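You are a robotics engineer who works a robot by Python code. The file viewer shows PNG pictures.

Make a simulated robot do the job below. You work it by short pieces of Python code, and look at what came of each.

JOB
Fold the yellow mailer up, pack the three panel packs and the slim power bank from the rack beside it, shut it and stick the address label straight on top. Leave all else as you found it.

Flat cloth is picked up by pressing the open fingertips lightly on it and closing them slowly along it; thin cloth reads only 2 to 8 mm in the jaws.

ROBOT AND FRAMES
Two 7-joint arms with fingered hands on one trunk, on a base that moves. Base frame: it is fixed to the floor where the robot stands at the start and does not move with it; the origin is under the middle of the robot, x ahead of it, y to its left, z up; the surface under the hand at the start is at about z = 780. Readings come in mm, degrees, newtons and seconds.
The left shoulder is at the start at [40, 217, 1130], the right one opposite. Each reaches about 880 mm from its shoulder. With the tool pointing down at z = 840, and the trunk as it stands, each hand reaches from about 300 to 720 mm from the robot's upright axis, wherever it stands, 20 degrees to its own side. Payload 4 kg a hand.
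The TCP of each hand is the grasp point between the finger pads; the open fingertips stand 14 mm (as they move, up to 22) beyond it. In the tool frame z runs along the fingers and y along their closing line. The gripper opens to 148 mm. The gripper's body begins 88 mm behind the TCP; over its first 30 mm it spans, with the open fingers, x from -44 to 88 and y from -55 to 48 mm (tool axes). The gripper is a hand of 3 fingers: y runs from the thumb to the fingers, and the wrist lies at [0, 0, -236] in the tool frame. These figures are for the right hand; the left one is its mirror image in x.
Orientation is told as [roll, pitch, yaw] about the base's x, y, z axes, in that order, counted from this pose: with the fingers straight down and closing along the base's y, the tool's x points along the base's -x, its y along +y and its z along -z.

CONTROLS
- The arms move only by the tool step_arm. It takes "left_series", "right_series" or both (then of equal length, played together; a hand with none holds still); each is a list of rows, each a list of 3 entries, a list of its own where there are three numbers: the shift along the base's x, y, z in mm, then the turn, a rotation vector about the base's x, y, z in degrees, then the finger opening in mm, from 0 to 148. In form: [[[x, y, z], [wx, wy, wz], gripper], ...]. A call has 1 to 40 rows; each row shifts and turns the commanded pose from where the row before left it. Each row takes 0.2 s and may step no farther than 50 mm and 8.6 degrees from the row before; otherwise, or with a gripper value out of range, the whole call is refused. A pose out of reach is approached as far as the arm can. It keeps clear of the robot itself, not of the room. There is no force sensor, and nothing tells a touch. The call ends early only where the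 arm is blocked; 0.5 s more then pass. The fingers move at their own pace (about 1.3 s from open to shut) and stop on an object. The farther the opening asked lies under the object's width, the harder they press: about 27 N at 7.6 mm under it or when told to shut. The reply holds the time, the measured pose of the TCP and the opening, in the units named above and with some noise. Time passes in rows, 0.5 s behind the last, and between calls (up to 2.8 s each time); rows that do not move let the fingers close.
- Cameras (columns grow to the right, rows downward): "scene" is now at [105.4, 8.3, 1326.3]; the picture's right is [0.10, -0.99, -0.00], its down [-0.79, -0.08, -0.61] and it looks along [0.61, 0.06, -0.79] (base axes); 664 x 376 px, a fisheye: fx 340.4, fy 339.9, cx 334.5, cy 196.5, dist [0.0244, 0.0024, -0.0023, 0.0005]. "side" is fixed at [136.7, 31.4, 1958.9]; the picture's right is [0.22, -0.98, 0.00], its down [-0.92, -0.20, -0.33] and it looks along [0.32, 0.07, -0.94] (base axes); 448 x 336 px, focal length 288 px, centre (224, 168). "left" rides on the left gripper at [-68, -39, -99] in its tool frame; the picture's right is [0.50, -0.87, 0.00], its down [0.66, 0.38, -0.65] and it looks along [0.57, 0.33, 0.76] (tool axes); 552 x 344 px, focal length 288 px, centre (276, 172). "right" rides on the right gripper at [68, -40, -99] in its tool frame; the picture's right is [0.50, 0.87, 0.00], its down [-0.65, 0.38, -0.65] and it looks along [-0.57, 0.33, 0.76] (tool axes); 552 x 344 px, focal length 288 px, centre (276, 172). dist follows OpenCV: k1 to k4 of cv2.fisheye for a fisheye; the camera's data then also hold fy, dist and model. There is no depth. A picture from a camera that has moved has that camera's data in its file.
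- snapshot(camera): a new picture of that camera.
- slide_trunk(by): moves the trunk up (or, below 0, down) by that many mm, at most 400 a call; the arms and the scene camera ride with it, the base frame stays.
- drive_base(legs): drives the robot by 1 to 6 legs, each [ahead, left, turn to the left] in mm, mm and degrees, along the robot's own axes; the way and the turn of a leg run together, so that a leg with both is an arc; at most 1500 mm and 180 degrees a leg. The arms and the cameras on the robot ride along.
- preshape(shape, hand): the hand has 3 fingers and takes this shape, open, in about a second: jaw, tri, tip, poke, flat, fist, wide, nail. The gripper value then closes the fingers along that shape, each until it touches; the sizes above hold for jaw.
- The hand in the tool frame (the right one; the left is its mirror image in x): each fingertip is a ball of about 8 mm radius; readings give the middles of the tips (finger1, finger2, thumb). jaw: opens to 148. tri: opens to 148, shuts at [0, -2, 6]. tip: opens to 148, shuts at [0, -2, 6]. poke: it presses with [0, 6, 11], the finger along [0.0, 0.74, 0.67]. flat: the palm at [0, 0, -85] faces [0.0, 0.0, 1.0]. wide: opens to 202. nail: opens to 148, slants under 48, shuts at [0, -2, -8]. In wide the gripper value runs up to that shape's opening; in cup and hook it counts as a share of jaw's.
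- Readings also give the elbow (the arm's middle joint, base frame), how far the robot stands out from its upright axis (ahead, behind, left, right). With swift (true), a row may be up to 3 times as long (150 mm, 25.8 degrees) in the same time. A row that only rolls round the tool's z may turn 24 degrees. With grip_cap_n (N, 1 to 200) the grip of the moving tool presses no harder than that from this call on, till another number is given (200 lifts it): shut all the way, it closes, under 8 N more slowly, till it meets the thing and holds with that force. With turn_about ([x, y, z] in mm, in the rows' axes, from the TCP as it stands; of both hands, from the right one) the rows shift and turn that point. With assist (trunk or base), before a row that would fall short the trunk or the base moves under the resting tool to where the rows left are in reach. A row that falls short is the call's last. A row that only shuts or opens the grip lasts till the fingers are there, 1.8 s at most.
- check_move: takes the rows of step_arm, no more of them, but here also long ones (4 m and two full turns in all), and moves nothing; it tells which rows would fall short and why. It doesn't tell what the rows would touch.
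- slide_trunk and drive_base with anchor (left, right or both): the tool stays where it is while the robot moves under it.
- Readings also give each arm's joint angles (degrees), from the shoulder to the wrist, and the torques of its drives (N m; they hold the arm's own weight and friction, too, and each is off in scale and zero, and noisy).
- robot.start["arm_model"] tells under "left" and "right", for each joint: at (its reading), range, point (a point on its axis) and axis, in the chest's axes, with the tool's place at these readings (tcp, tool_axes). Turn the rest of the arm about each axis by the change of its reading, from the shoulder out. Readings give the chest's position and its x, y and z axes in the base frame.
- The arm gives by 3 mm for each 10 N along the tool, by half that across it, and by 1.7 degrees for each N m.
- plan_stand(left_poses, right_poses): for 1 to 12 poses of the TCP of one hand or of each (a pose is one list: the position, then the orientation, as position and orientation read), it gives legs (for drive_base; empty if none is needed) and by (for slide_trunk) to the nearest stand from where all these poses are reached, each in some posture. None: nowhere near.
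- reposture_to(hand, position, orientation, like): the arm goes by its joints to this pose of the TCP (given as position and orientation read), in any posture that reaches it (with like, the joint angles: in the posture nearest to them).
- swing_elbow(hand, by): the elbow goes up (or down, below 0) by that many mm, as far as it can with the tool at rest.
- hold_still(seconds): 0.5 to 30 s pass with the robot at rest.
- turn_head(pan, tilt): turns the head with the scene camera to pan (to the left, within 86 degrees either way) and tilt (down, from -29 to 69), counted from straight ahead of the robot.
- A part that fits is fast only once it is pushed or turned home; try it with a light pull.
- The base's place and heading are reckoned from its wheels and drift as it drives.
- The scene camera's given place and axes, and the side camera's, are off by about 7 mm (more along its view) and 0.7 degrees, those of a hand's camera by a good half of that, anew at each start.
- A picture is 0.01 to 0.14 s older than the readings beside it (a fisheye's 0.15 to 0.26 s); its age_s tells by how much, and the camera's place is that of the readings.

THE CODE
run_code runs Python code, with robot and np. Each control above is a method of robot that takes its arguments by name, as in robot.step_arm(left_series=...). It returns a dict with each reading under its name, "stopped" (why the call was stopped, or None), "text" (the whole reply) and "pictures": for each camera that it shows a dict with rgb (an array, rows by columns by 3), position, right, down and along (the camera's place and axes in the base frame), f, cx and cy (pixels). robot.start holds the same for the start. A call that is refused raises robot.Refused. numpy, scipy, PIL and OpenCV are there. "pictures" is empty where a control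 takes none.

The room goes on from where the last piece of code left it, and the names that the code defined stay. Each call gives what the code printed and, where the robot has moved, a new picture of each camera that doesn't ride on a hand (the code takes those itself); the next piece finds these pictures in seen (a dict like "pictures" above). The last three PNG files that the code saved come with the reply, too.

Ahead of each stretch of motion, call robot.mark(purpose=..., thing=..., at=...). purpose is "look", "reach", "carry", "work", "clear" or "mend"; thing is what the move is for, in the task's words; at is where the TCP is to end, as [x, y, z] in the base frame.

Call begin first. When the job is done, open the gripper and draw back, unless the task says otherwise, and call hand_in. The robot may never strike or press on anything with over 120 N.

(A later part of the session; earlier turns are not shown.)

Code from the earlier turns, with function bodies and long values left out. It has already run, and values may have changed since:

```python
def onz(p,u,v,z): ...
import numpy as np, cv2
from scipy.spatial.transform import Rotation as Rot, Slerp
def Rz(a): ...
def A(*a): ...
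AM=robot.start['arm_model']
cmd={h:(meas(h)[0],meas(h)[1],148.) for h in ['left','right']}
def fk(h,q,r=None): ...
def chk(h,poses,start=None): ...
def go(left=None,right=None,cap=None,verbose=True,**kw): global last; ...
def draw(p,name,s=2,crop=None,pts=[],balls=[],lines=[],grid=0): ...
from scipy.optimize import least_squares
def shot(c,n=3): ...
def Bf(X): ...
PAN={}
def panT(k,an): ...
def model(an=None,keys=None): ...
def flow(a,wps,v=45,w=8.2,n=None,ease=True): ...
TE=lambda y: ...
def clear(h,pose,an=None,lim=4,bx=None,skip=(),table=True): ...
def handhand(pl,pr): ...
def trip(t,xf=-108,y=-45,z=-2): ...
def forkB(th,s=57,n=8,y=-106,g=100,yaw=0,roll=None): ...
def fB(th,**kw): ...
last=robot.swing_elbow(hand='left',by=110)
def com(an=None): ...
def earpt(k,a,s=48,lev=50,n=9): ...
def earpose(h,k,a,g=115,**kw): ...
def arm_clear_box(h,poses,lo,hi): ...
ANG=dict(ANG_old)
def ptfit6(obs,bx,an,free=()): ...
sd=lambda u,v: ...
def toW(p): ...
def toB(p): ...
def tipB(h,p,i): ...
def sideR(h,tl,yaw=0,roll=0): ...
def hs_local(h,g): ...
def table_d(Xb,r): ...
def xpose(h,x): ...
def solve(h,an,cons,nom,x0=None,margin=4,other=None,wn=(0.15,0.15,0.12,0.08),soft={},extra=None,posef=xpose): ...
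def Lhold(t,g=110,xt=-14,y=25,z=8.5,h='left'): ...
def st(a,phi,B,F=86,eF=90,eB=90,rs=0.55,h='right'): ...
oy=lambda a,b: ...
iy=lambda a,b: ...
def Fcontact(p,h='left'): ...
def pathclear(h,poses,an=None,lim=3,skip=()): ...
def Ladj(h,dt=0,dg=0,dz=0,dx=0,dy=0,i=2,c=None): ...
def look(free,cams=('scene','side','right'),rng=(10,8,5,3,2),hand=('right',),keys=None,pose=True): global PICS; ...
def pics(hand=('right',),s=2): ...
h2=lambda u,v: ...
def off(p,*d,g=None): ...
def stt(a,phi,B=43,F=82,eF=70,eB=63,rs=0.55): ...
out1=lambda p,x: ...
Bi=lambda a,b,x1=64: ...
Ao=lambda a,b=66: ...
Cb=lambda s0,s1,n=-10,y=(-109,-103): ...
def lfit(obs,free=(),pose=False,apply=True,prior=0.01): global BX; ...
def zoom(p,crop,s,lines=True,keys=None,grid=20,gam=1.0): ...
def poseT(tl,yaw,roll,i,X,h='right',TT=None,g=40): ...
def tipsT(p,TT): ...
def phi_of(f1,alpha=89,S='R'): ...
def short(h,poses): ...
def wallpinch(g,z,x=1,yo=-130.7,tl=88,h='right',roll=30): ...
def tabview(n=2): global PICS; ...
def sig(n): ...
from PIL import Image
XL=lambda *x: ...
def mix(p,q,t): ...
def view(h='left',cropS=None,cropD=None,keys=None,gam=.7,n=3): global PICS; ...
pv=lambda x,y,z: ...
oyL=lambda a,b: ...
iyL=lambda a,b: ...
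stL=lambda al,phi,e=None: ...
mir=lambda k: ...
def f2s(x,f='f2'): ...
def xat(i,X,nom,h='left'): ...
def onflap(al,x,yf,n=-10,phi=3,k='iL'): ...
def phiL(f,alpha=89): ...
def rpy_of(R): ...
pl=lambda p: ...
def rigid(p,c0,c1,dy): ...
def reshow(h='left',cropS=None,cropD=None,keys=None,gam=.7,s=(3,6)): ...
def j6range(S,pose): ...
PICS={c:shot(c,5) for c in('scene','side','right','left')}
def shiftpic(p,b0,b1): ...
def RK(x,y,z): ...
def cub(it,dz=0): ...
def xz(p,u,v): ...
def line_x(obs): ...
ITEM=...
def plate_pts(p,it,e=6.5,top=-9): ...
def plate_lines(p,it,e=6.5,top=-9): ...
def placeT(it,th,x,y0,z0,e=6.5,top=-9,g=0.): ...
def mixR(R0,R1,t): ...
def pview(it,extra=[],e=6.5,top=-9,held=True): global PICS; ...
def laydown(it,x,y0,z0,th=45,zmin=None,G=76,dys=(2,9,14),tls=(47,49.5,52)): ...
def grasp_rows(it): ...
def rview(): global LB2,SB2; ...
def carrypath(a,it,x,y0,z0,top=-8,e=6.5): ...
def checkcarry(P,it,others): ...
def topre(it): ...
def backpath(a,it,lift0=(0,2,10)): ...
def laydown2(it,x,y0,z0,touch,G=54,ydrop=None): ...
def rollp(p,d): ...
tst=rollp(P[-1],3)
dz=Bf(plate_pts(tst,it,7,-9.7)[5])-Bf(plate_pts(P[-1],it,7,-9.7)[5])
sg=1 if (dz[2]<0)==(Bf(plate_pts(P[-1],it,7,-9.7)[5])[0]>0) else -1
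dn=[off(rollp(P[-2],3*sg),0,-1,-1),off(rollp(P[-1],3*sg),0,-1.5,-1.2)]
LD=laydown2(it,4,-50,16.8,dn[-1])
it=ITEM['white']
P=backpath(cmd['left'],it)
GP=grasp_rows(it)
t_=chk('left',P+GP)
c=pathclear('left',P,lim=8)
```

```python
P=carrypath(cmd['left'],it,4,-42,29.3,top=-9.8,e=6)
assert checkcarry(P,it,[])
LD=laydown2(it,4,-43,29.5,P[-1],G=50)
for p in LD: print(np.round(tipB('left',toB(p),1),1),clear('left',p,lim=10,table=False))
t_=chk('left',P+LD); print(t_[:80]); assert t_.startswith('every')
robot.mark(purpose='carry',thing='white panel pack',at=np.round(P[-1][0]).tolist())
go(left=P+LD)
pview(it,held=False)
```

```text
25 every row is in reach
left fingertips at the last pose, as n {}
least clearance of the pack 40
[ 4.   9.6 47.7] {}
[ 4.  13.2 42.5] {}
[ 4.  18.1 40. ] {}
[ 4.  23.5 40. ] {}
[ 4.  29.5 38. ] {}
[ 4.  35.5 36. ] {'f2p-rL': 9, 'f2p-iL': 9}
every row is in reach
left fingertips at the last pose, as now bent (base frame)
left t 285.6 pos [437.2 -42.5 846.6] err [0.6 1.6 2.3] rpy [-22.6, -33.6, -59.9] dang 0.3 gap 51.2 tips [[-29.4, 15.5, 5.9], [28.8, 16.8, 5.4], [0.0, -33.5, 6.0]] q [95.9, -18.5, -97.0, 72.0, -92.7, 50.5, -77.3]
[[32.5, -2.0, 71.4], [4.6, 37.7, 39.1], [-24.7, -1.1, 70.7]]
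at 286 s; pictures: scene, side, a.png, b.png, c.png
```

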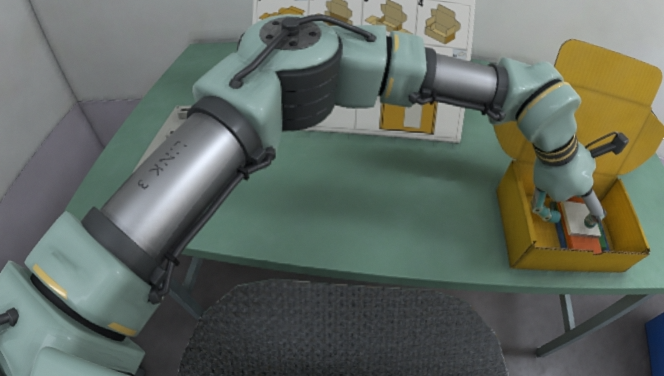

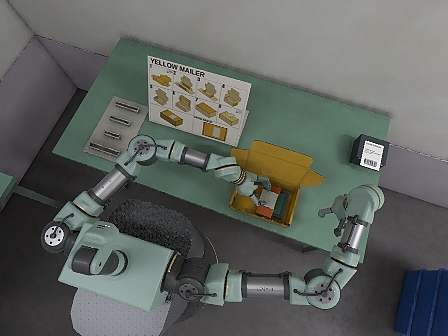

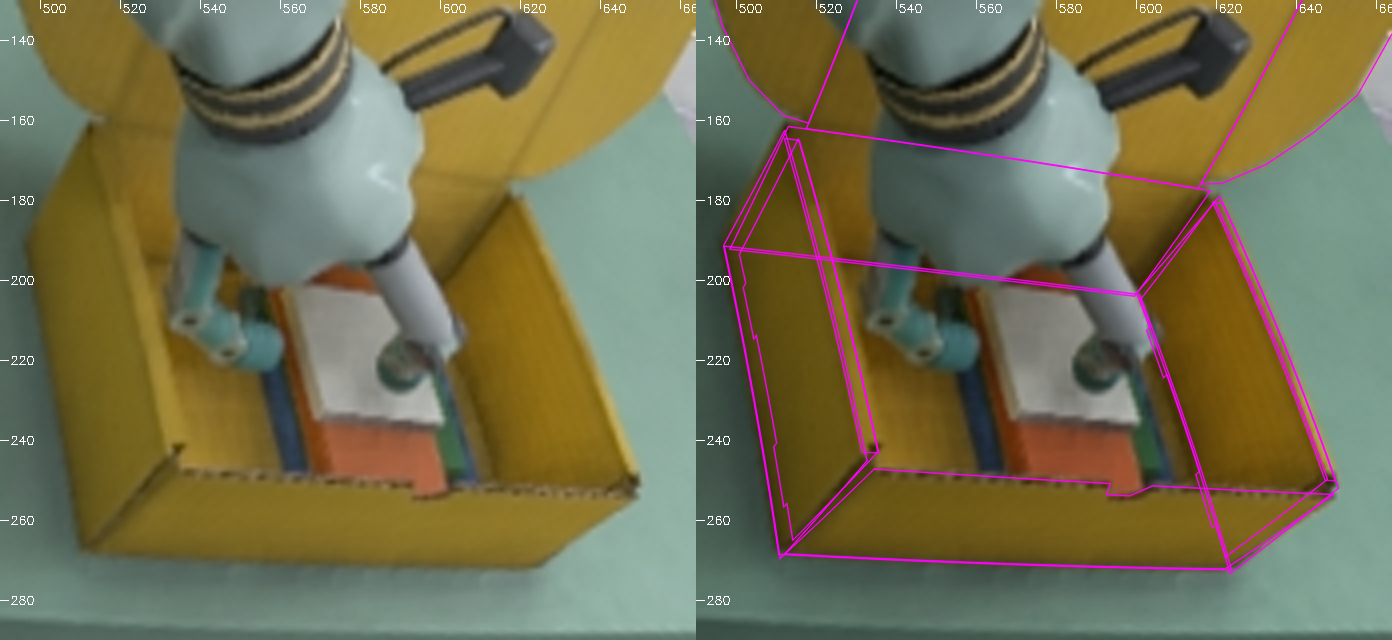

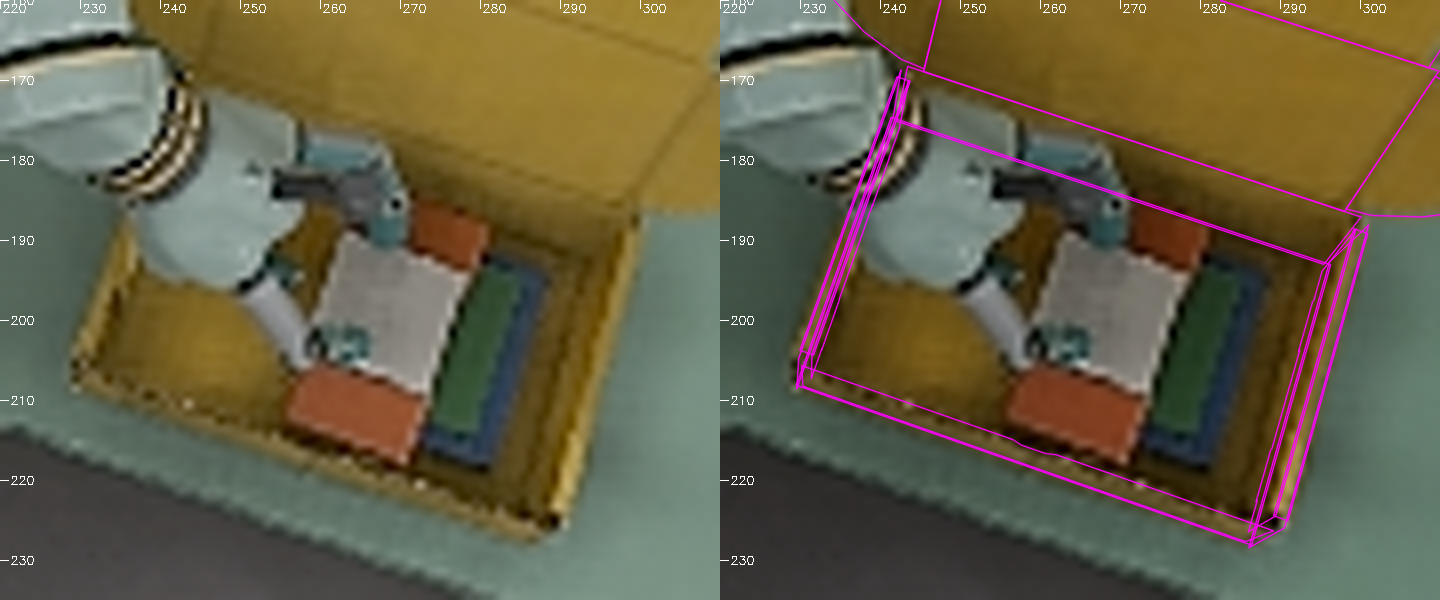

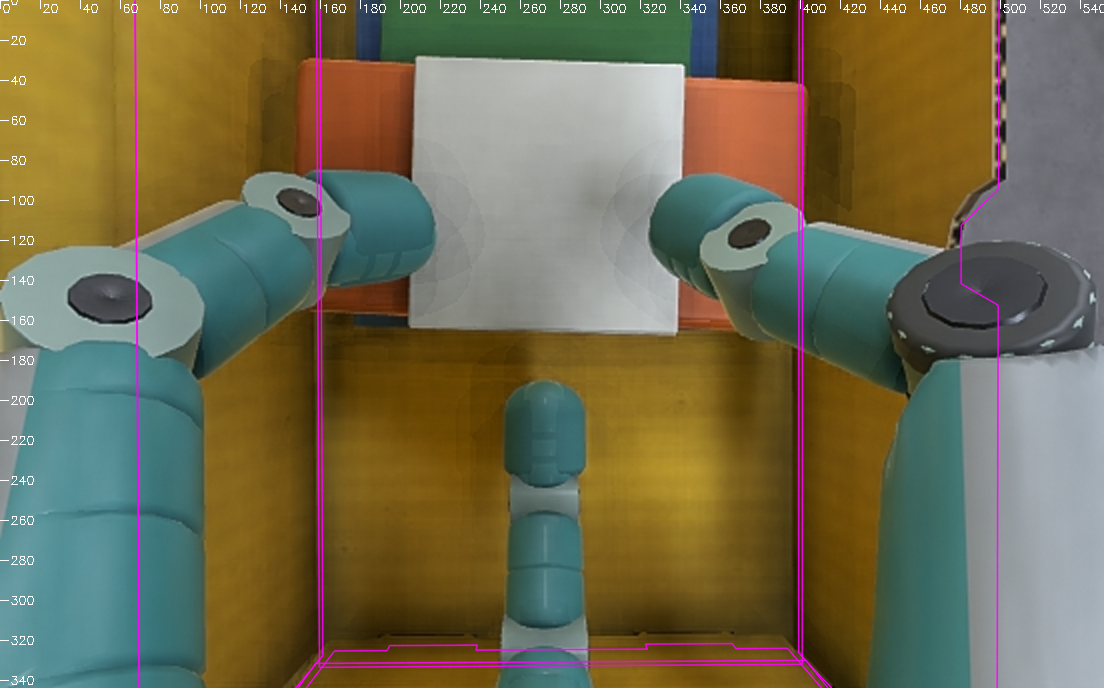

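```python
print(ANG)
ANG.update({'oL':90,'rL':90,'iL':90,'oR':90,'rR':90,'iR':90})
DG={'left':dict(A=2,B=1,C=0,r0=120),'right':dict(A=0,B=2,C=1,r0=0)}
GD=72
def flapkeys(h,verbose=True):
    d=DG[h]; sy=1 if h=='left' else -1; S='L' if h=='left' else 'R'; Y=lambda a,b:(sy*(109.5+a),sy*(109.5+b)); out=[]; x0=None
    for th,cons,nom in (
      (0,[(d['B'],'d'+S,(240,256),Y(42,50),-10.5),(d['A'],'lid',(280,292),Y(-14,-9),10)],(42,12,-18)),
      (25,[(d['B'],'d'+S,(240,258),Y(42,52),-10.5),(d['A'],'lid',(282,294),Y(-15,-9),10)],(38,13,0)),
      (50,[(d['B'],'d'+S,(240,258),Y(42,52),-10.5),(d['A'],'lid',(286,297),Y(-16,-9),10)],(32,14,18)),
      (70,[(d['B'],'d'+S,(240,258),Y(42,52),-10.5),(d['A'],'lid',(292,306),Y(-18,-9),(10,16))],(24,16,32)),
      (91,[(d['B'],'d'+S,(240,256),Y(42,50),-10.5),(d['C'],'lid',(240,275),Y(-16,-11),-10.5)],(14,20,25))):
        nm=A(nom[0],nom[1],nom[2]+d['r0'],GD)
        x0=solve(h,{'d'+S:th},cons,nm,x0=x0,margin=5,wn=(.08,.12,.05,1.5),soft={'T':3}); out.append(x0)
    return out
KDL=flapkeys('left'); KDR=flapkeys('right')
```

```text
{'base': 0.0, 'F': 86, 'B': 86, 'lid': np.float64(-4.739013429305168), 'T': np.float64(-1.0680939494146413), 'eFL': 90, 'eBL': 90, 'dL': 0, 'oL': 90, 'rL': 90, 'iL': 90, 'eFR': 90, 'eBR': 90, 'dR': 0, 'oR': 88.5, 'rR': 91, 'iR': 91}
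{} x [122, 128, 195, 53, 20, 125, 72] tips [[164, 112, 187], [107, 160, 167], [92, 100, 214]] cost 4 {'tht-lid': 2, 'f2t-dL': -1, 'f2m-dL': -1} tab 161
{'dL': 25} x [112, 127, 190, 47, 9, 131, 72] tips [[156, 123, 180], [87, 152, 162], [93, 95, 214]] cost 1 {'tht-lid': 2, 'f2t-dL': 0} tab 156
{'dL': 50} x [103, 127, 190, 41, 6, 141, 72] tips [[145, 129, 174], [70, 144, 165], [93, 94, 219]] cost 1 {'tht-lid': 2, 'tht-T': 2, 'f2t-dL': 0} tab 158
{'dL': 70} x [96, 120, 190, 24, 16, 152, 72] tips [[133, 113, 166], [59, 133, 169], [91, 97, 228]] cost 0 {'f2t-dL': 0} tab 160
{'dL': 91} x [70, 110, 203, 10, 17, 129, 72] tips [[111, 93, 195], [44, 118, 168], [51, 102, 242]] cost 2 {'f1t-lid': 0, 'f2t-dL': 0} tab 156
{} x [122, -122, 190, 45, 21, 5, 72] tips [[93, -98, 214], [163, -105, 182], [105, -151, 159]] cost 2 {'f1t-lid': 2, 'tht-dR': 0, 'thm-dR': 0} tab 153
{'dR': 25} x [113, -128, 190, 44, 11, 12, 72] tips [[93, -97, 216], [156, -122, 179], [87, -152, 162]] cost 0 {'f1t-lid': 2, 'tht-dR': 0} tab 156
{'dR': 50} x [103, -127, 189, 40, 8, 23, 72] tips [[93, -94, 219], [145, -127, 172], [70, -144, 165]] cost 1 {'f1t-lid': 2, 'tht-dR': 0} tab 158
{'dR': 70} x [96, -120, 190, 24, 16, 32, 72] tips [[91, -97, 228], [134, -113, 166], [59, -133, 169]] cost 0 {'tht-dR': 0} tab 160
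{'dR': 91} x [82, -109, 195, -4, 21, 47, 71] tips [[92, -101, 238], [107, -91, 164], [39, -118, 186]] cost 21 {'f2t-lid': 1, 'tht-dR': 0} tab 124
at 286 s; pictures: none, as the robot has not moved
```

```python
def flapkeys(h):
    d=DG[h]; sy=1 if h=='left' else -1; S='L' if h=='left' else 'R'; Y=lambda a,b:(sy*(109.5+a),sy*(109.5+b)); out=[]; x0=A(122,sy*123,191,46,21,5+d['r0'],GD)
    for th,cons,nom in (
      (0,[(d['B'],'d'+S,(236,256),Y(40,48),-10.5),(d['A'],'lid',(280,292),Y(-14,-9),10)],(45,20,5)),
      (25,[(d['B'],'d'+S,(238,258),Y(42,50),-10.5),(d['A'],'lid',(282,294),Y(-15,-9),10)],(42,14,12)),
      (50,[(d['B'],'d'+S,(240,258),Y(42,50),-10.5),(d['A'],'lid',(286,298),Y(-16,-9),10)],(35,12,21)),
      (72,[(d['B'],'d'+S,(240,256),Y(42,50),-10.5),(d['A'],'lid',(295,310),Y(-16,-7),(12,24))],(24,16,24)),
      (96,[(d['B'],'d'+S,(240,252),Y(42,48),-10.5),(d['C'],'lid',(250,280),Y(-18,-13),-10.5)],(12,18,14))):
        nm=A(nom[0],nom[1],nom[2]+d['r0'],GD); x0=x0.copy(); x0[3:]=nm
        if th==96: x0[:3]=A(70,sy*108,200)
        x0=solve(h,{'d'+S:th},cons,nm,x0=x0,margin=5,wn=(.15,.15,.1,3),soft={'T':3}); out.append(x0)
    return out
KDR=flapkeys('right')
KDL=[A(k[0],-k[1],k[2],k[3],k[4],k[5]+120,GD) for k in KDR]
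for k,th in zip(KDL,(0,25,50,72,96)): print(th,clear('left',XL(*k),{'dL':th},lim=8,table=False))
def lidrot(pB,l0,l1,an=None):
    an={**ANG,**(an or {})}; R0,t0=panT('lid',{**an,'lid':l0}); R1,t1=panT('lid',{**an,'lid':l1}); M=R1@R0.T
    return (M@(pB[0]-t0)+t1,M@pB[1],pB[2])
XR=lambda *x: toW(xpose('right',A(*x)))
for lid in (15,35,45,54,60):
    for h,K in (('left',KDL),('right',KDR)):
        p=lidrot(xpose(h,K[-1]),ANG['lid'],lid); print(lid,'beta',94-lid,h,[np.round(tipB(h,p,i)).astype(int).tolist() for i in range(3)],clear(h,toW(p),{'lid':lid,'dL':96,'dR':96},lim=8,table=False))
```

```text
{} x [122, -121, 188, 44, 22, 6, 72] tips [[93, -97, 213], [162, -103, 180], [105, -149, 158]] cost 0 {'f1t-lid': 2, 'tht-dR': 0, 'thm-dR': 0} tab 151
{'dR': 25} x [113, -127, 188, 44, 13, 14, 72] tips [[93, -97, 214], [155, -121, 176], [86, -152, 160]] cost 0 {'f1t-lid': 2, 'tht-dR': 0} tab 154
{'dR': 50} x [103, -127, 190, 39, 8, 23, 72] tips [[94, -96, 220], [145, -127, 172], [70, -144, 165]] cost 1 {'f1t-lid': 2, 'tht-dR': 0} tab 158
{'dR': 72} x [93, -117, 193, 24, 16, 24, 72] tips [[82, -96, 231], [132, -108, 174], [59, -132, 167]] cost 0 {'tht-dR': 0} tab 160
{'dR': 96} x [70, -107, 205, 10, 15, 5, 72] tips [[48, -99, 243], [112, -91, 200], [46, -114, 168]] cost 2 {'f2t-lid': 0, 'tht-dR': 0} tab 156
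0 {'tht-lid': 1, 'thm-lid': 3, 'tht-T': 1, 'thm-T': 1, 'f2t-dL': 0, 'f2m-dL': -1, 'tht-dL': 3, 'thm-dL': 6}
25 {'tht-lid': 2, 'thm-lid': 5, 'tht-T': 2, 'thm-T': 3, 'f2t-dL': 0, 'f2m-dL': 4, 'tht-dL': 4}
50 {'tht-lid': 2, 'thm-lid': 8, 'tht-T': 2, 'thm-T': 3, 'f2t-dL': 0, 'tht-dL': 6}
72 {'f2t-dL': 0}
96 {'f1t-lid': 0, 'f2t-dL': 0}
15 beta 79 left [[67, 91, 202], [16, 114, 150], [-7, 99, 222]] {'f1t-lid': 0, 'f2t-dL': 0}
15 beta 79 right [[-7, -99, 222], [67, -91, 202], [16, -114, 150]] {'f2t-lid': 0, 'tht-dR': 0}
35 beta 59 left [[24, 91, 190], [-6, 114, 123], [-52, 99, 183]] {'f1t-lid': 0, 'f2t-dL': 0}
35 beta 59 right [[-52, -99, 183], [24, -91, 190], [-6, -114, 123]] {'f2t-lid': 0, 'tht-dR': 0}
45 beta 49 left [[5, 91, 178], [-13, 114, 107], [-69, 99, 158]] {'f1t-lid': 0, 'f2t-dL': 0}
45 beta 49 right [[-69, -99, 158], [5, -91, 178], [-13, -114, 107]] {'f2t-lid': 0, 'tht-dR': 0}
54 beta 40 left [[-10, 91, 164], [-17, 114, 91], [-80, 99, 133]] {'f1t-lid': 0, 'f2t-dL': 0, 'f2t-oL': 6, 'f2t-rL': 6, 'f2t-iL': 7}
54 beta 40 right [[-80, -99, 133], [-10, -91, 164], [-17, -114, 91]] {'f2t-lid': 0, 'tht-dR': 0, 'tht-oR': 7, 'tht-rR': 7, 'tht-iR': 7}
60 beta 34 left [[-19, 91, 154], [-18, 114, 81], [-85, 99, 116]] {'f1t-lid': 0, 'f2t-eFL': 4, 'f2t-dL': 0, 'f2t-oL': -4, 'f2m-oL': 6, 'f2t-rL': -4, 'f2m-rL': 6, 'f2t-iL': -3}
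60 beta 34 right [[-85, -99, 116], [-19, -91, 154], [-18, -114, 81]] {'f2t-lid': 0, 'tht-eFR': 5, 'tht-dR': 0, 'tht-oR': -3, 'thm-oR': 7, 'tht-rR': -3, 'thm-rR': 7, 'tht-iR': -3}
at 286 s; pictures: none, as the robot has not moved
```

```python
for k in PAN: print(k,PAN[k])
print(KDL); print(KDR); print(DG)
P={c:shot(c) for c in ('scene','side')}
draw(P['scene'],'a.png',2,lines=model(),grid=40); draw(P['side'],'b.png',3,grid=20)
```

```text
base (None, None, None, [(77, 121.3), (77, -121.3), (-77, -121.3), (-77, 121.3)])
F ('base', (-77, 0), (0, 1, 0), [(-77, 118), (-152, 118), (-152, 11), (-143, 6), (-143, -6), (-152, -11), (-152, -118), (-77, -118)])
B ('base', (77, 0), (0, -1, 0), [(77, 118), (152, 118), (152, -118), (77, -118)])
lid ('B', (152, 0), (0, -1, 0), [(152, 109.5), (303, 109.5), (303, -109.5), (152, -109.5)])
T ('lid', (303, 0), (0, -1, 0), [(303, 105), (356, 105), (369, 100), (374, 87), (374, -87), (369, -100), (356, -105), (303, -105)])
eFL ('F', (0, 118), (1, 0, 0), [(-80.5, 118), (-80.5, 187), (-84, 190), (-135, 190), (-148.5, 163), (-150, 118)])
eBL ('B', (0, 118), (1, 0, 0), [(80.5, 118), (80.5, 187), (84, 190), (135, 190), (148.5, 163), (150, 118)])
dL ('lid', (0, 109.5), (1, 0, 0), [(155, 109.5), (157, 122), (172, 143), (195, 162), (219, 176), (274, 176), (298, 109.5)])
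oL ('base', (0, 121.3), (1, 0, 0), [(78.5, 121.3), (78.5, 196.5), (-78.5, 196.5), (-78.5, 121.3)])
rL ('oL', (0, 196.5), (1, 0, 0), [(74.5, 196.5), (74.5, 203.5), (-74.5, 203.5), (-74.5, 196.5)])
iL ('rL', (0, 203.5), (1, 0, 0), [(74.5, 203.5), (71.5, 276), (55, 276), (55, 279), (27, 279), (27, 276), (-27, 276), (-27, 279), (-55, 279), (-55, 276), (-71.5, 276), (-74.5, 203.5)])
eFR ('F', (0, -118), (-1, 0, 0), [(-80.5, -118), (-80.5, -187), (-84, -190), (-135, -190), (-148.5, -163), (-150, -118)])
eBR ('B', (0, -118), (-1, 0, 0), [(80.5, -118), (80.5, -187), (84, -190), (135, -190), (148.5, -163), (150, -118)])
dR ('lid', (0, -109.5), (-1, 0, 0), [(155, -109.5), (157, -122), (172, -143), (195, -162), (219, -176), (274, -176), (298, -109.5)])
oR ('base', (0, -121.3), (-1, 0, 0), [(78.5, -121.3), (78.5, -196.5), (-78.5, -196.5), (-78.5, -121.3)])
rR ('oR', (0, -196.5), (-1, 0, 0), [(74.5, -196.5), (74.5, -203.5), (-74.5, -203.5), (-74.5, -196.5)])
iR ('rR', (0, -203.5), (-1, 0, 0), [(74.5, -203.5), (71.5, -276), (55, -276), (55, -279), (27, -279), (27, -276), (-27, -276), (-27, -279), (-55, -279), (-55, -276), (-71.5, -276), (-74.5, -203.5)])
[array([121.60142822, 120.57319317, 187.99857757,  44.00440033,
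        22.21545049, 126.17646504,  72.        ]), array([112.50261534, 127.43046477, 187.72348349,  43.89417213,
        12.83735853, 133.77204789,  72.        ]), array([103.49871711, 127.0724336 , 189.51794004,  38.72159216,
         8.07144195, 142.95527115,  72.        ]), array([ 92.55415685, 117.17043215, 192.8320524 ,  23.90314404,
        15.84784178, 144.34617696,  72.        ]), array([ 70.12194085, 107.26156949, 204.73220289,  10.12244889,
        14.80544694, 124.80599583,  72.        ])]
[array([ 121.60142822, -120.57319317,  187.99857757,   44.00440033,
         22.21545049,    6.17646504,   71.99841189]), array([ 112.50261534, -127.43046477,  187.72348349,   43.89417213,
         12.83735853,   13.77204789,   71.99681053]), array([ 103.49871711, -127.0724336 ,  189.51794004,   38.72159216,
          8.07144195,   22.95527115,   71.99358182]), array([  92.55415685, -117.17043215,  192.8320524 ,   23.90314404,
         15.84784178,   24.34617696,   72.00003636]), array([  70.12194085, -107.26156949,  204.73220289,   10.12244889,
         14.80544694,    4.80599583,   71.92659396])]
{'left': {'A': 2, 'B': 1, 'C': 0, 'r0': 120}, 'right': {'A': 0, 'B': 2, 'C': 1, 'r0': 0}}
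at 286 s; pictures: a.png, b.png
```

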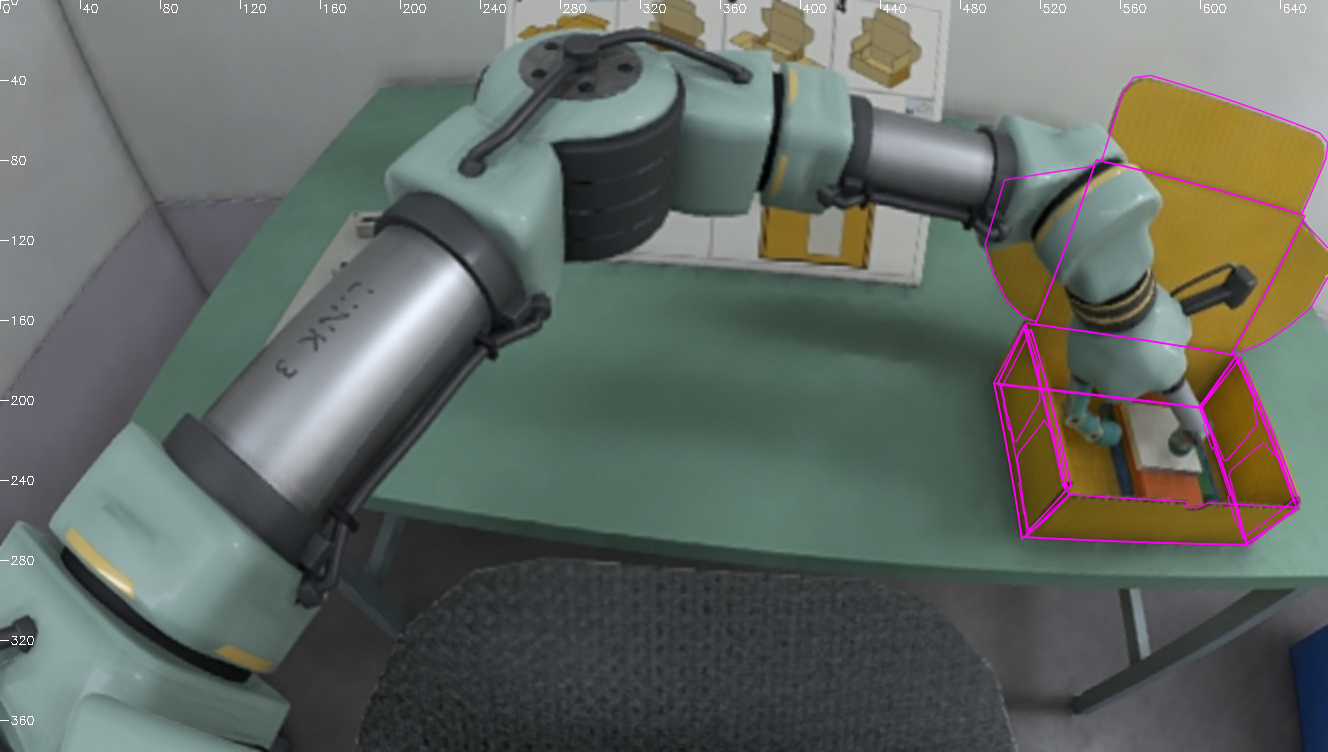

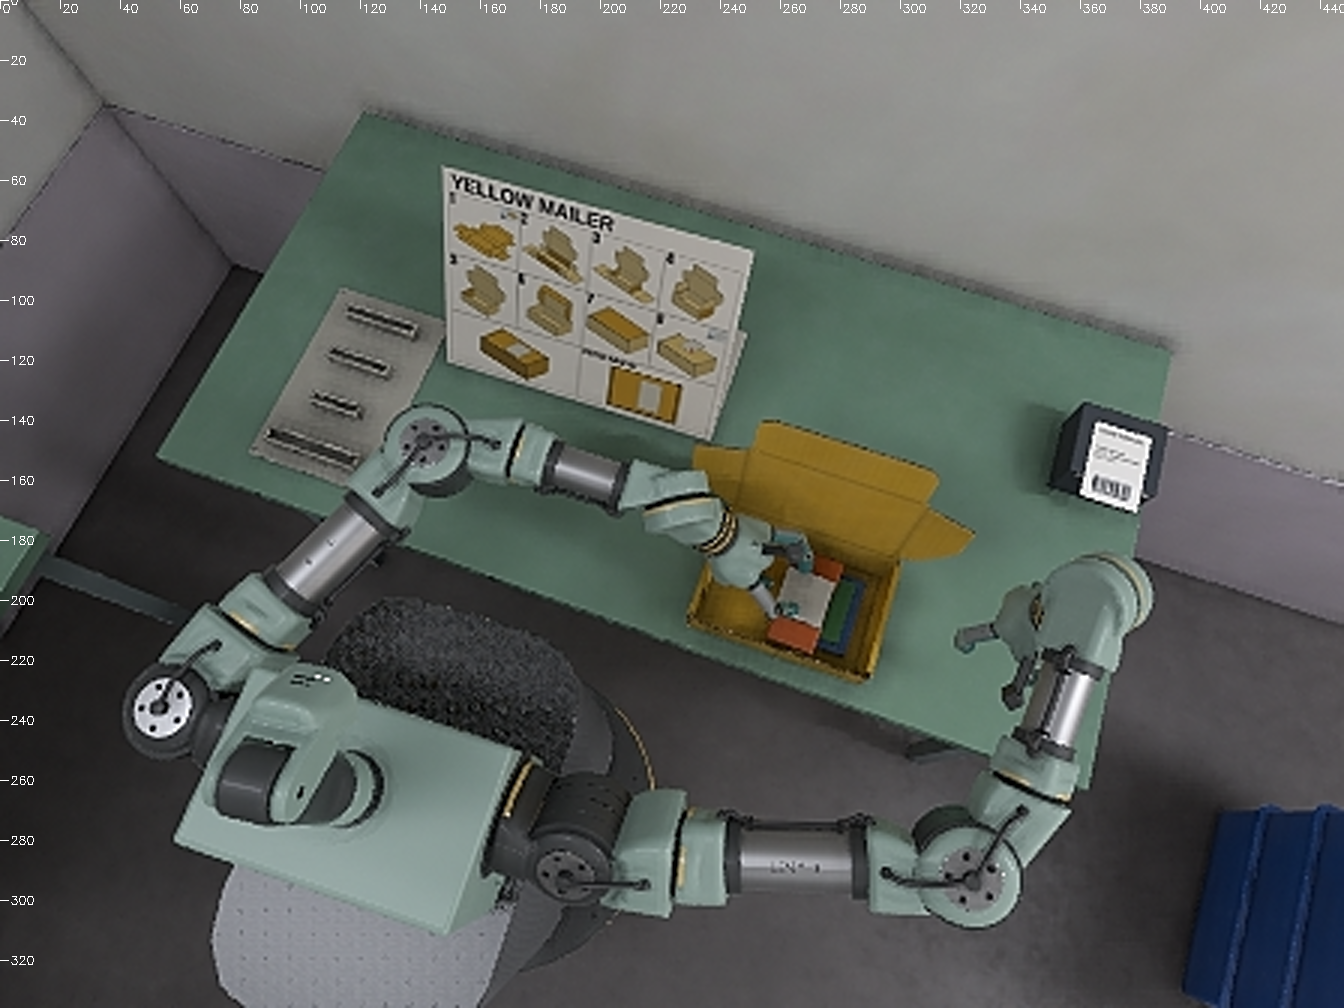

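```python
Image.fromarray(zoom(P['side'],(140,50,260,150),10,False,gam=1,grid=0)).save('a.png')
Image.fromarray(zoom(P['side'],(340,125,400,180),14,False,gam=1,grid=10)).save('b.png')
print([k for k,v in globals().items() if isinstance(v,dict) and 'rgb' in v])
print(last['text'])
```

```text
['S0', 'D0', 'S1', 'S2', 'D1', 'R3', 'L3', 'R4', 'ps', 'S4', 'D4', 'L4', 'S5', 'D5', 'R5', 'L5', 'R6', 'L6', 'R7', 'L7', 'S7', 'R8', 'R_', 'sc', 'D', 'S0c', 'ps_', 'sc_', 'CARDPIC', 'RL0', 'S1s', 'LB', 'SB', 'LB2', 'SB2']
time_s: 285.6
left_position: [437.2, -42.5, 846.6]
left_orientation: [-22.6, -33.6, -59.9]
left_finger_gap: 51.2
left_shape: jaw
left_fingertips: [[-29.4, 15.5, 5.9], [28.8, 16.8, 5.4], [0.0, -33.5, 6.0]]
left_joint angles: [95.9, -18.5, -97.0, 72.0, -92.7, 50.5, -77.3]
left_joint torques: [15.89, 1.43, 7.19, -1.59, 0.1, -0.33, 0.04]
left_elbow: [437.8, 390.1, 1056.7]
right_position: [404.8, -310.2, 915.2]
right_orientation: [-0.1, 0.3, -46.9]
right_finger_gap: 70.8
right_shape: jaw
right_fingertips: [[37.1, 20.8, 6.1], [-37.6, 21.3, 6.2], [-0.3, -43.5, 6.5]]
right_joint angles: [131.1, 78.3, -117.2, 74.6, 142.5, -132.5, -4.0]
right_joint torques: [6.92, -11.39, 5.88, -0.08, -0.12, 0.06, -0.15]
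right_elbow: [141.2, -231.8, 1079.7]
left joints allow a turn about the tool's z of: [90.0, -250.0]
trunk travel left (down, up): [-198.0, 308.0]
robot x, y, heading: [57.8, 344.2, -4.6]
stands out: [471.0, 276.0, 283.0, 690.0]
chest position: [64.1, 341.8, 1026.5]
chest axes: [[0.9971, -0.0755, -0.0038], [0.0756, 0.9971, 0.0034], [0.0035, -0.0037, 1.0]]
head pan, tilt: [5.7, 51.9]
at 286 s; pictures: a.png, b.png
```

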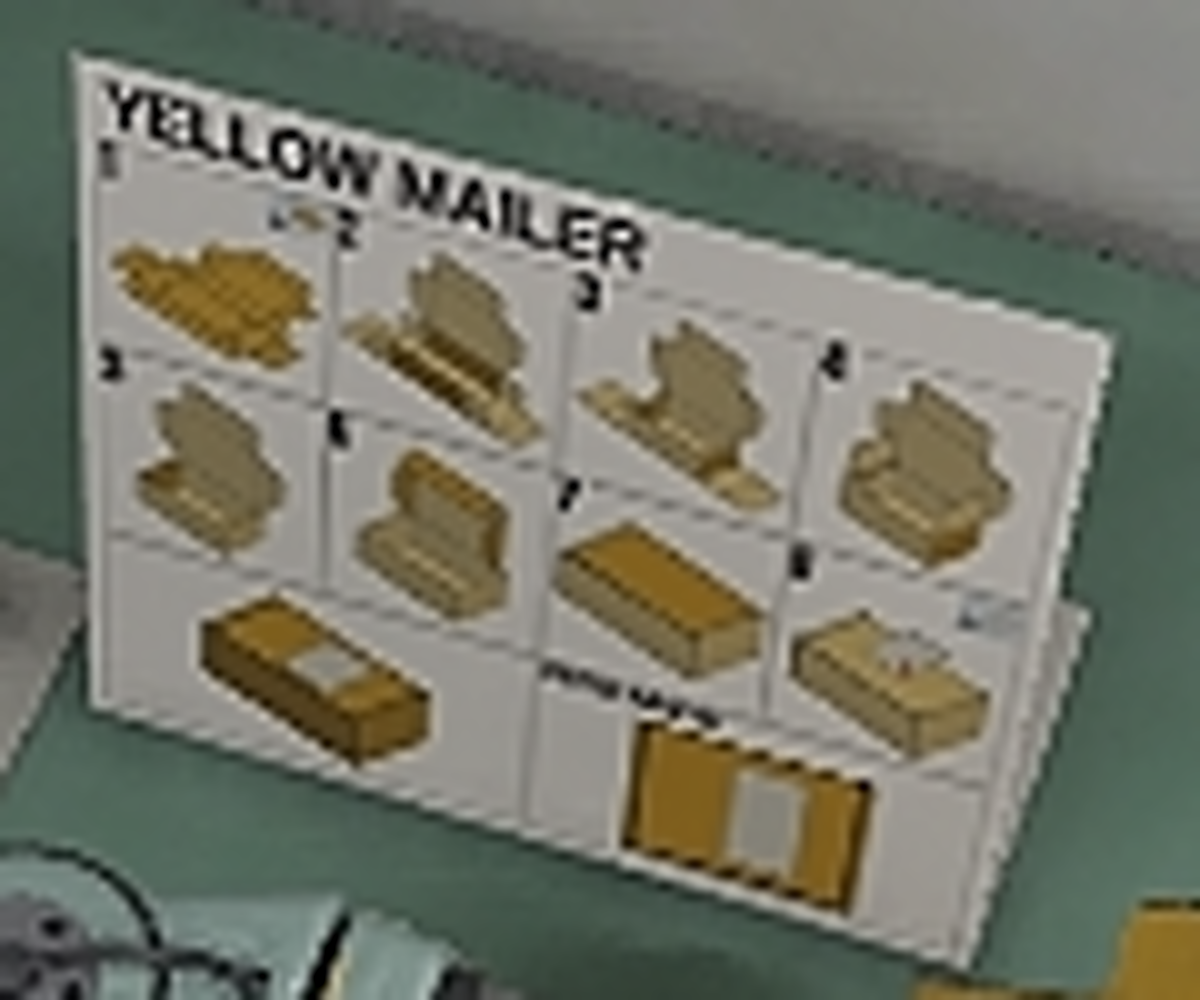

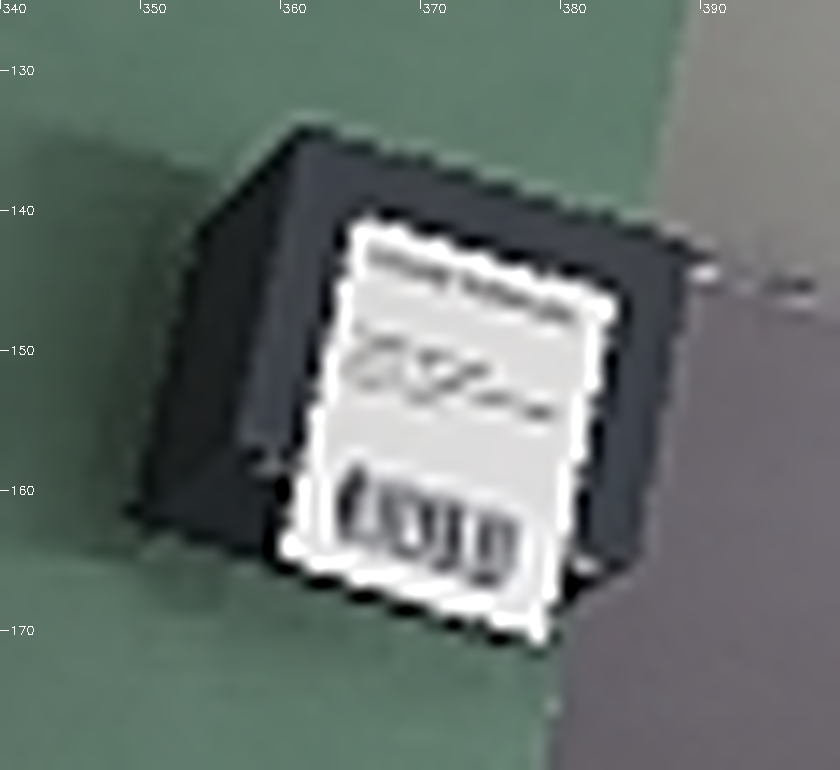

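```python
print(AM['left']['range'],AM['right']['range'])
for h,K in (('left',KDL),('right',KDR)):
    for x in K:
        p=xpose(h,x); print(h,np.round(x).astype(int).tolist(),[np.round(tipB(h,p,i)).astype(int).tolist() for i in range(3)],'wrist',np.round(p[0]-236*p[1][:,2]).astype(int).tolist())
    for l in (15,35,54):
        p=lidrot(xpose(h,K[-1]),ANG['lid'],l); print(l,[np.round(tipB(h,p,i)).astype(int).tolist() for i in range(3)],'wrist',np.round(p[0]-236*p[1][:,2]).astype(int).tolist(),clear(h,toW(p),{'lid':l,'dL':96,'dR':96},lim=8))
```

```text
[[-66.0, 170.0], [-23.0, 147.0], [-147.0, 147.0], [2.0, 144.0], [-164.0, 164.0], [-164.0, 164.0], [-172.0, 172.0]] [[-66.0, 170.0], [-23.0, 147.0], [-147.0, 147.0], [2.0, 144.0], [-164.0, 164.0], [-164.0, 164.0], [-172.0, 172.0]]
left [122, 121, 188, 44, 22, 126, 72] [[162, 103, 180], [105, 149, 158], [93, 97, 213]] wrist [186, 278, 352]
left [113, 127, 188, 44, 13, 134, 72] [[155, 121, 176], [86, 152, 160], [93, 97, 214]] wrist [150, 293, 351]
left [103, 127, 190, 39, 8, 143, 72] [[145, 127, 172], [70, 144, 165], [94, 96, 220]] wrist [129, 309, 337]
left [93, 117, 193, 24, 16, 144, 72] [[132, 108, 174], [59, 132, 167], [82, 96, 231]] wrist [151, 325, 288]
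left [70, 107, 205, 10, 15, 125, 72] [[112, 91, 200], [46, 114, 168], [48, 99, 243]] wrist [129, 332, 246]
15 [[67, 91, 202], [16, 114, 150], [-7, 99, 222]] wrist [69, 332, 252] {'f1t-lid': 0, 'f2t-dL': 0}
35 [[24, 91, 190], [-6, 114, 123], [-52, 99, 183]] wrist [8, 332, 237] {'f1t-lid': 0, 'f2t-dL': 0}
54 [[-10, 91, 164], [-17, 114, 91], [-80, 99, 133]] wrist [-40, 332, 204] {'f1t-lid': 0, 'f2t-dL': 0, 'f2t-oL': 6, 'f2t-rL': 6, 'f2t-iL': 7}
right [122, -121, 188, 44, 22, 6, 72] [[93, -97, 213], [162, -103, 180], [105, -149, 158]] wrist [186, -278, 352]
right [113, -127, 188, 44, 13, 14, 72] [[93, -97, 214], [155, -121, 176], [86, -152, 160]] wrist [150, -293, 351]
right [103, -127, 190, 39, 8, 23, 72] [[94, -96, 220], [145, -127, 172], [70, -144, 165]] wrist [129, -309, 337]
right [93, -117, 193, 24, 16, 24, 72] [[82, -96, 231], [132, -108, 174], [59, -132, 167]] wrist [151, -325, 288]
right [70, -107, 205, 10, 15, 5, 72] [[48, -99, 243], [112, -91, 200], [46, -114, 168]] wrist [129, -332, 246]
15 [[-7, -99, 222], [67, -91, 202], [16, -114, 150]] wrist [69, -332, 252] {'f2t-lid': 0, 'tht-dR': 0}
35 [[-52, -99, 183], [24, -91, 190], [-6, -114, 123]] wrist [8, -332, 237] {'f2t-lid': 0, 'tht-dR': 0}
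54 [[-80, -99, 133], [-10, -91, 164], [-17, -114, 91]] wrist [-40, -332, 204] {'f2t-lid': 0, 'tht-dR': 0, 'tht-oR': 7, 'tht-rR': 7, 'tht-iR': 7}
at 286 s; pictures: none, as the robot has not moved
```

```python
def chest_at(b,dz=0):
    o=last['robot x, y, heading']; R=Rz(b[2]-o[2])
    return {'chest position':R@(A(*last['chest position'])-A(o[0],o[1],0))+A(b[0],b[1],dz),'chest axes':(R@np.array(last['chest axes']).T).T}
def ik2(h,pose,q0,r):
    lo,hi=np.array(AM[h]['range']).T
    def f(q):
        p,R,pts=fk(h,q,r); return np.r_[p-pose[0],5*Rot.from_matrix(R@pose[1].T).as_rotvec(degrees=True),0.02*(q-q0)]
    so=least_squares(f,np.clip(q0,lo+2.1,hi-2.1),bounds=(lo+2,hi-2))
    return so.x,np.linalg.norm(so.fun[:6]),fk(h,so.x,r)[2]
def track(h,poses,q,r,tag='',every=99):
    q=np.array(q,float); em=0; dm=0
    for j,p in enumerate(poses):
        q1,e,pts=ik2(h,p,q,r[j] if isinstance(r,list) else r); dm=max(dm,np.abs(q1-q).max()); q=q1; em=max(em,e)
        if j%every==every-1 or j==len(poses)-1: print(' ',h,tag,j,np.round(q).astype(int).tolist(),'err %.0f step %.0f'%(em,dm),'elb',np.round(pts[3]).astype(int).tolist())
    return q
def back(p,d): return (p[0]-d*p[1][:,2],p[1],p[2])
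def flapseq(h,K):
    return [toW(xpose(h,x)) for x in K],[toW(lidrot(xpose(h,K[-1]),ANG['lid'],l)) for l in np.linspace(ANG['lid'],54,9)[1:]]
FL,CL=flapseq('left',KDL); FR,CR=flapseq('right',KDR)
o=last['robot x, y, heading']
pL0=cmd['left']; print(toB(pL0)[0])
outL=flow(pL0,[off(pL0,0,2,10),off(pL0,-2,8,45),toW((A(-15,75,150),toB(pL0)[1],60)),toW((A(20,150,215),sideR('left',46,15,115),GD))])
print(pathclear('left',outL))
for b in [(15,-5,-6.6),(-35,0,-6.6)]:
  for dz in (0,100):
    print('stand',b,dz)
    qL=track('left',outL,last['left_joint angles'],last,'out')
    rs=[chest_at(A(*o)+(A(*b)-A(*o))*t,dz*t) for t in np.linspace(0,1,9)[1:]]
    qL=track('left',[outL[-1]]*8,qL,rs,'drive'); qR=track('right',[cmd['right']]*8,last['right_joint angles'],rs,'drive')
    r=rs[-1]
    qL=track('left',flow(outL[-1],[FL[0]]),qL,r,'k0'); qL=track('left',flow(FL[0],FL[1:]),qL,r,'k4'); qL=track('left',CL,qL,r,'close')
    qR=track('right',flow(cmd['right'],[FR[0]]),qR,r,'k0'); qR=track('right',flow(FR[0],FR[1:]),qR,r,'k4'); qR=track('right',CR,qR,r,'close')
```

```text
[ 3.99957449 13.82335892 62.28238673]
{}
stand (15, -5, -6.6) 0
  left out 4 [103, 2, -83, 79, -76, 71, -87] err 0 step 9 elb [468, 510, 1117]
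  left drive 7 [103, 52, -84, 98, -72, 95, -119] err 0 step 7 elb [351, 443, 1089]
  right drive 7 [127, 50, -115, 115, 144, -102, 40] err 0 step 8 elb [213, -513, 1167]
  left k0 2 [101, 33, -90, 65, -74, 109, -136] err 0 step 13 elb [414, 343, 1088]
  left k4 8 [78, 47, -70, 84, -48, 86, -126] err 0 step 12 elb [374, 418, 984]
  left close 7 [61, 66, -62, 125, -59, 48, -154] err 0 step 6 elb [273, 507, 957]
  right k0 6 [81, 29, -47, 68, 162, -134, 24] err 9 step 30 elb [342, -420, 996]
  right k4 8 [54, 26, -13, 85, 161, -122, 29] err 0 step 14 elb [301, -409, 856]
  right close 7 [30, 17, 11, 125, 150, -132, -1] err 0 step 6 elb [219, -361, 741]
stand (15, -5, -6.6) 100
  left out 4 [103, 2, -83, 79, -76, 71, -87] err 0 step 9 elb [468, 510, 1117]
  left drive 7 [93, 54, -87, 103, -74, 84, -120] err 0 step 8 elb [348, 453, 1143]
  right drive 7 [114, 52, -117, 120, 126, -91, 41] err 0 step 9 elb [233, -521, 1213]
  left k0 2 [91, 35, -92, 69, -73, 98, -136] err 0 step 13 elb [415, 352, 1136]
  left k4 8 [69, 46, -73, 81, -49, 85, -137] err 0 step 12 elb [367, 414, 1039]
  left close 7 [48, 63, -65, 119, -59, 45, -169] err 0 step 7 elb [262, 499, 1012]
  right k0 6 [86, 36, -80, 69, 162, -105, -9] err 0 step 15 elb [322, -450, 1109]
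  right k4 8 [50, 36, -33, 82, 162, -105, 0] err 0 step 20 elb [259, -452, 947]
  right close 7 [15, 32, -4, 120, 133, -100, -42] err 0 step 7 elb [123, -429, 834]
stand (-35, 0, -6.6) 0
  left out 4 [103, 2, -83, 79, -76, 71, -87] err 0 step 9 elb [468, 510, 1117]
  left drive 7 [104, 46, -86, 85, -73, 100, -128] err 0 step 8 elb [323, 418, 1096]
  right drive 7 [123, 46, -115, 104, 144, -103, 34] err 0 step 7 elb [191, -489, 1166]
  left k0 2 [101, 22, -96, 39, -78, 122, -155] err 0 step 20 elb [383, 280, 1095]
  left k4 8 [81, 39, -72, 68, -52, 96, -134] err 0 step 16 elb [351, 383, 992]
  left close 7 [63, 60, -62, 114, -60, 55, -158] err 0 step 8 elb [252, 489, 948]
  right k0 6 [86, 18, -40, 43, 162, -151, 23] err 7 step 27 elb [323, -357, 1023]
  right k4 8 [61, 20, -11, 68, 162, -134, 30] err 1 step 11 elb [284, -373, 884]
  right close 7 [36, 12, 12, 114, 154, -145, 3] err 0 step 8 elb [205, -326, 755]
stand (-35, 0, -6.6) 100
  left out 4 [103, 2, -83, 79, -76, 71, -87] err 0 step 9 elb [468, 510, 1117]
  left drive 7 [93, 48, -88, 90, -74, 89, -128] err 0 step 8 elb [322, 429, 1146]
  right drive 7 [111, 47, -116, 108, 128, -91, 33] err 0 step 8 elb [207, -498, 1211]
  left k0 2 [92, 25, -95, 45, -75, 110, -152] err 0 step 19 elb [386, 295, 1139]
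  left k4 8 [73, 38, -75, 64, -53, 96, -145] err 0 step 14 elb [345, 376, 1046]
  left close 7 [47, 56, -58, 109, -64, 55, -170] err 0 step 8 elb [235, 478, 989]
  right k0 6 [84, 25, -70, 46, 162, -121, -8] err 0 step 19 elb [308, -388, 1101]
  right k4 8 [55, 27, -28, 65, 162, -119, 4] err 0 step 18 elb [251, -405, 958]
  right close 7 [23, 21, 2, 109, 136, -117, -35] err 0 step 8 elb [125, -372, 824]
at 286 s; pictures: none, as the robot has not moved
```

```python
LID=55
an0={'lid':LID,'dL':90,'dR':90}
GT=86
def tuckkeys(LID,yc=70,tl=55):
    an0={'lid':LID,'dL':90,'dR':90}; out=[]
    x=solve('right',{**an0,'T':105},[(2,'T',(353,355),(yc-2,yc+2),-10.5),(1,'lid',(225,255),(yc-15,yc+15),-14)],A(tl,0,25,GT),margin=5,wn=(.15,.15,.1,3))
    for T,s in ((0,57),(25,57),(50,56),(78,54)):
        R,t=panT('T',{**ANG,**an0,'T':T}); X=R@A(303+s,yc,-10.5)+t
        xx=xat(2,X,tuple(x[3:]),'right'); out.append(xx); print(T,np.round(xx).astype(int).tolist(),np.round(X).tolist(),clear('right',XR(*xx),{**an0,'T':T},lim=8))
    return out+[x]
KT=tuckkeys(LID)
for l in (62,68,73):
    p=lidrot(xpose('right',KT[-1]),LID,l); print(l,[np.round(tipB('right',p,i)).astype(int).tolist() for i in range(3)],clear('right',toW(p),{**an0,'lid':l,'T':105},lim=8))
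for roll,i in ((30,0),(150,2)):
    xD=xat(i,A(-53,114,84),(28,0,roll,50),'left'); p=xpose('left',xD)
    print(roll,np.round(xD).tolist(),[np.round(tipB('left',p,j)).astype(int).tolist() for j in range(3)],clear('left',toW(p),an0,lim=8),[handhand(toW(p),XR(*k)) for k in KT])
```

```text
{'lid': 55, 'T': 105, 'dL': 90, 'dR': 90} x [-25, 92, 153, 54, -1, 18, 86] tips [[-35, 136, 178], [23, 82, 139], [-64, 68, 128]] cost 0 {'tht-T': 0} tab 121
0 [-35, 94, 238, 54, -1, 18, 86] [-73.0, 70.0, 212.0] {'tht-T': 0}
25 [-49, 94, 218, 54, -1, 18, 86] [-88.0, 70.0, 192.0] {'tht-T': 0}
50 [-53, 94, 193, 54, -1, 18, 86] [-92.0, 70.0, 168.0] {'tht-T': 0}
78 [-45, 94, 168, 54, -1, 18, 86] [-83.0, 70.0, 143.0] {'f2t-lid': 3, 'tht-T': 0}
62 [[-47, 136, 163], [16, 82, 131], [-70, 68, 109]] {'f2t-lid': 3, 'tht-T': 0}
68 [[-56, 136, 149], [10, 82, 124], [-72, 68, 93]] {'f2t-lid': 3, 'tht-T': 0}
73 [[-62, 136, 136], [6, 82, 117], [-74, 68, 80]] {'tht-F': 1, 'f2t-lid': 3, 'tht-T': 0}
30 [-53.0, 135.0, 57.0, 28.0, 0.0, 30.0, 50.0] [[-53, 114, 84], [-24, 138, 40], [-82, 138, 40]] {'f1t-eFL': 2, 'f1t-dL': 0, 'f1m-dL': 5, 'f1t-oL': 3, 'f2t-oL': 7, 'tht-oL': 7, 'f1t-rL': 0, 'f1t-iL': 0} [('f1p', 'tht', 98), ('f1m', 'tht', 88), ('f1p', 'f1t', 71), ('f1p', 'f1t', 45), ('f1p', 'f1t', 34)]
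150 [-53.0, 135.0, 57.0, 28.0, 0.0, 150.0, 50.0] [[-24, 138, 40], [-82, 138, 40], [-53, 114, 84]] {'tht-eFL': 2, 'tht-dL': 1, 'f1t-oL': 7, 'f2t-oL': 7, 'tht-oL': 3, 'tht-rL': 0, 'tht-iL': 0} [('thp', 'tht', 98), ('thp', 'tht', 88), ('thp', 'f1t', 71), ('thp', 'f1t', 45), ('thp', 'f1t', 34)]
at 286 s; pictures: none, as the robot has not moved
```

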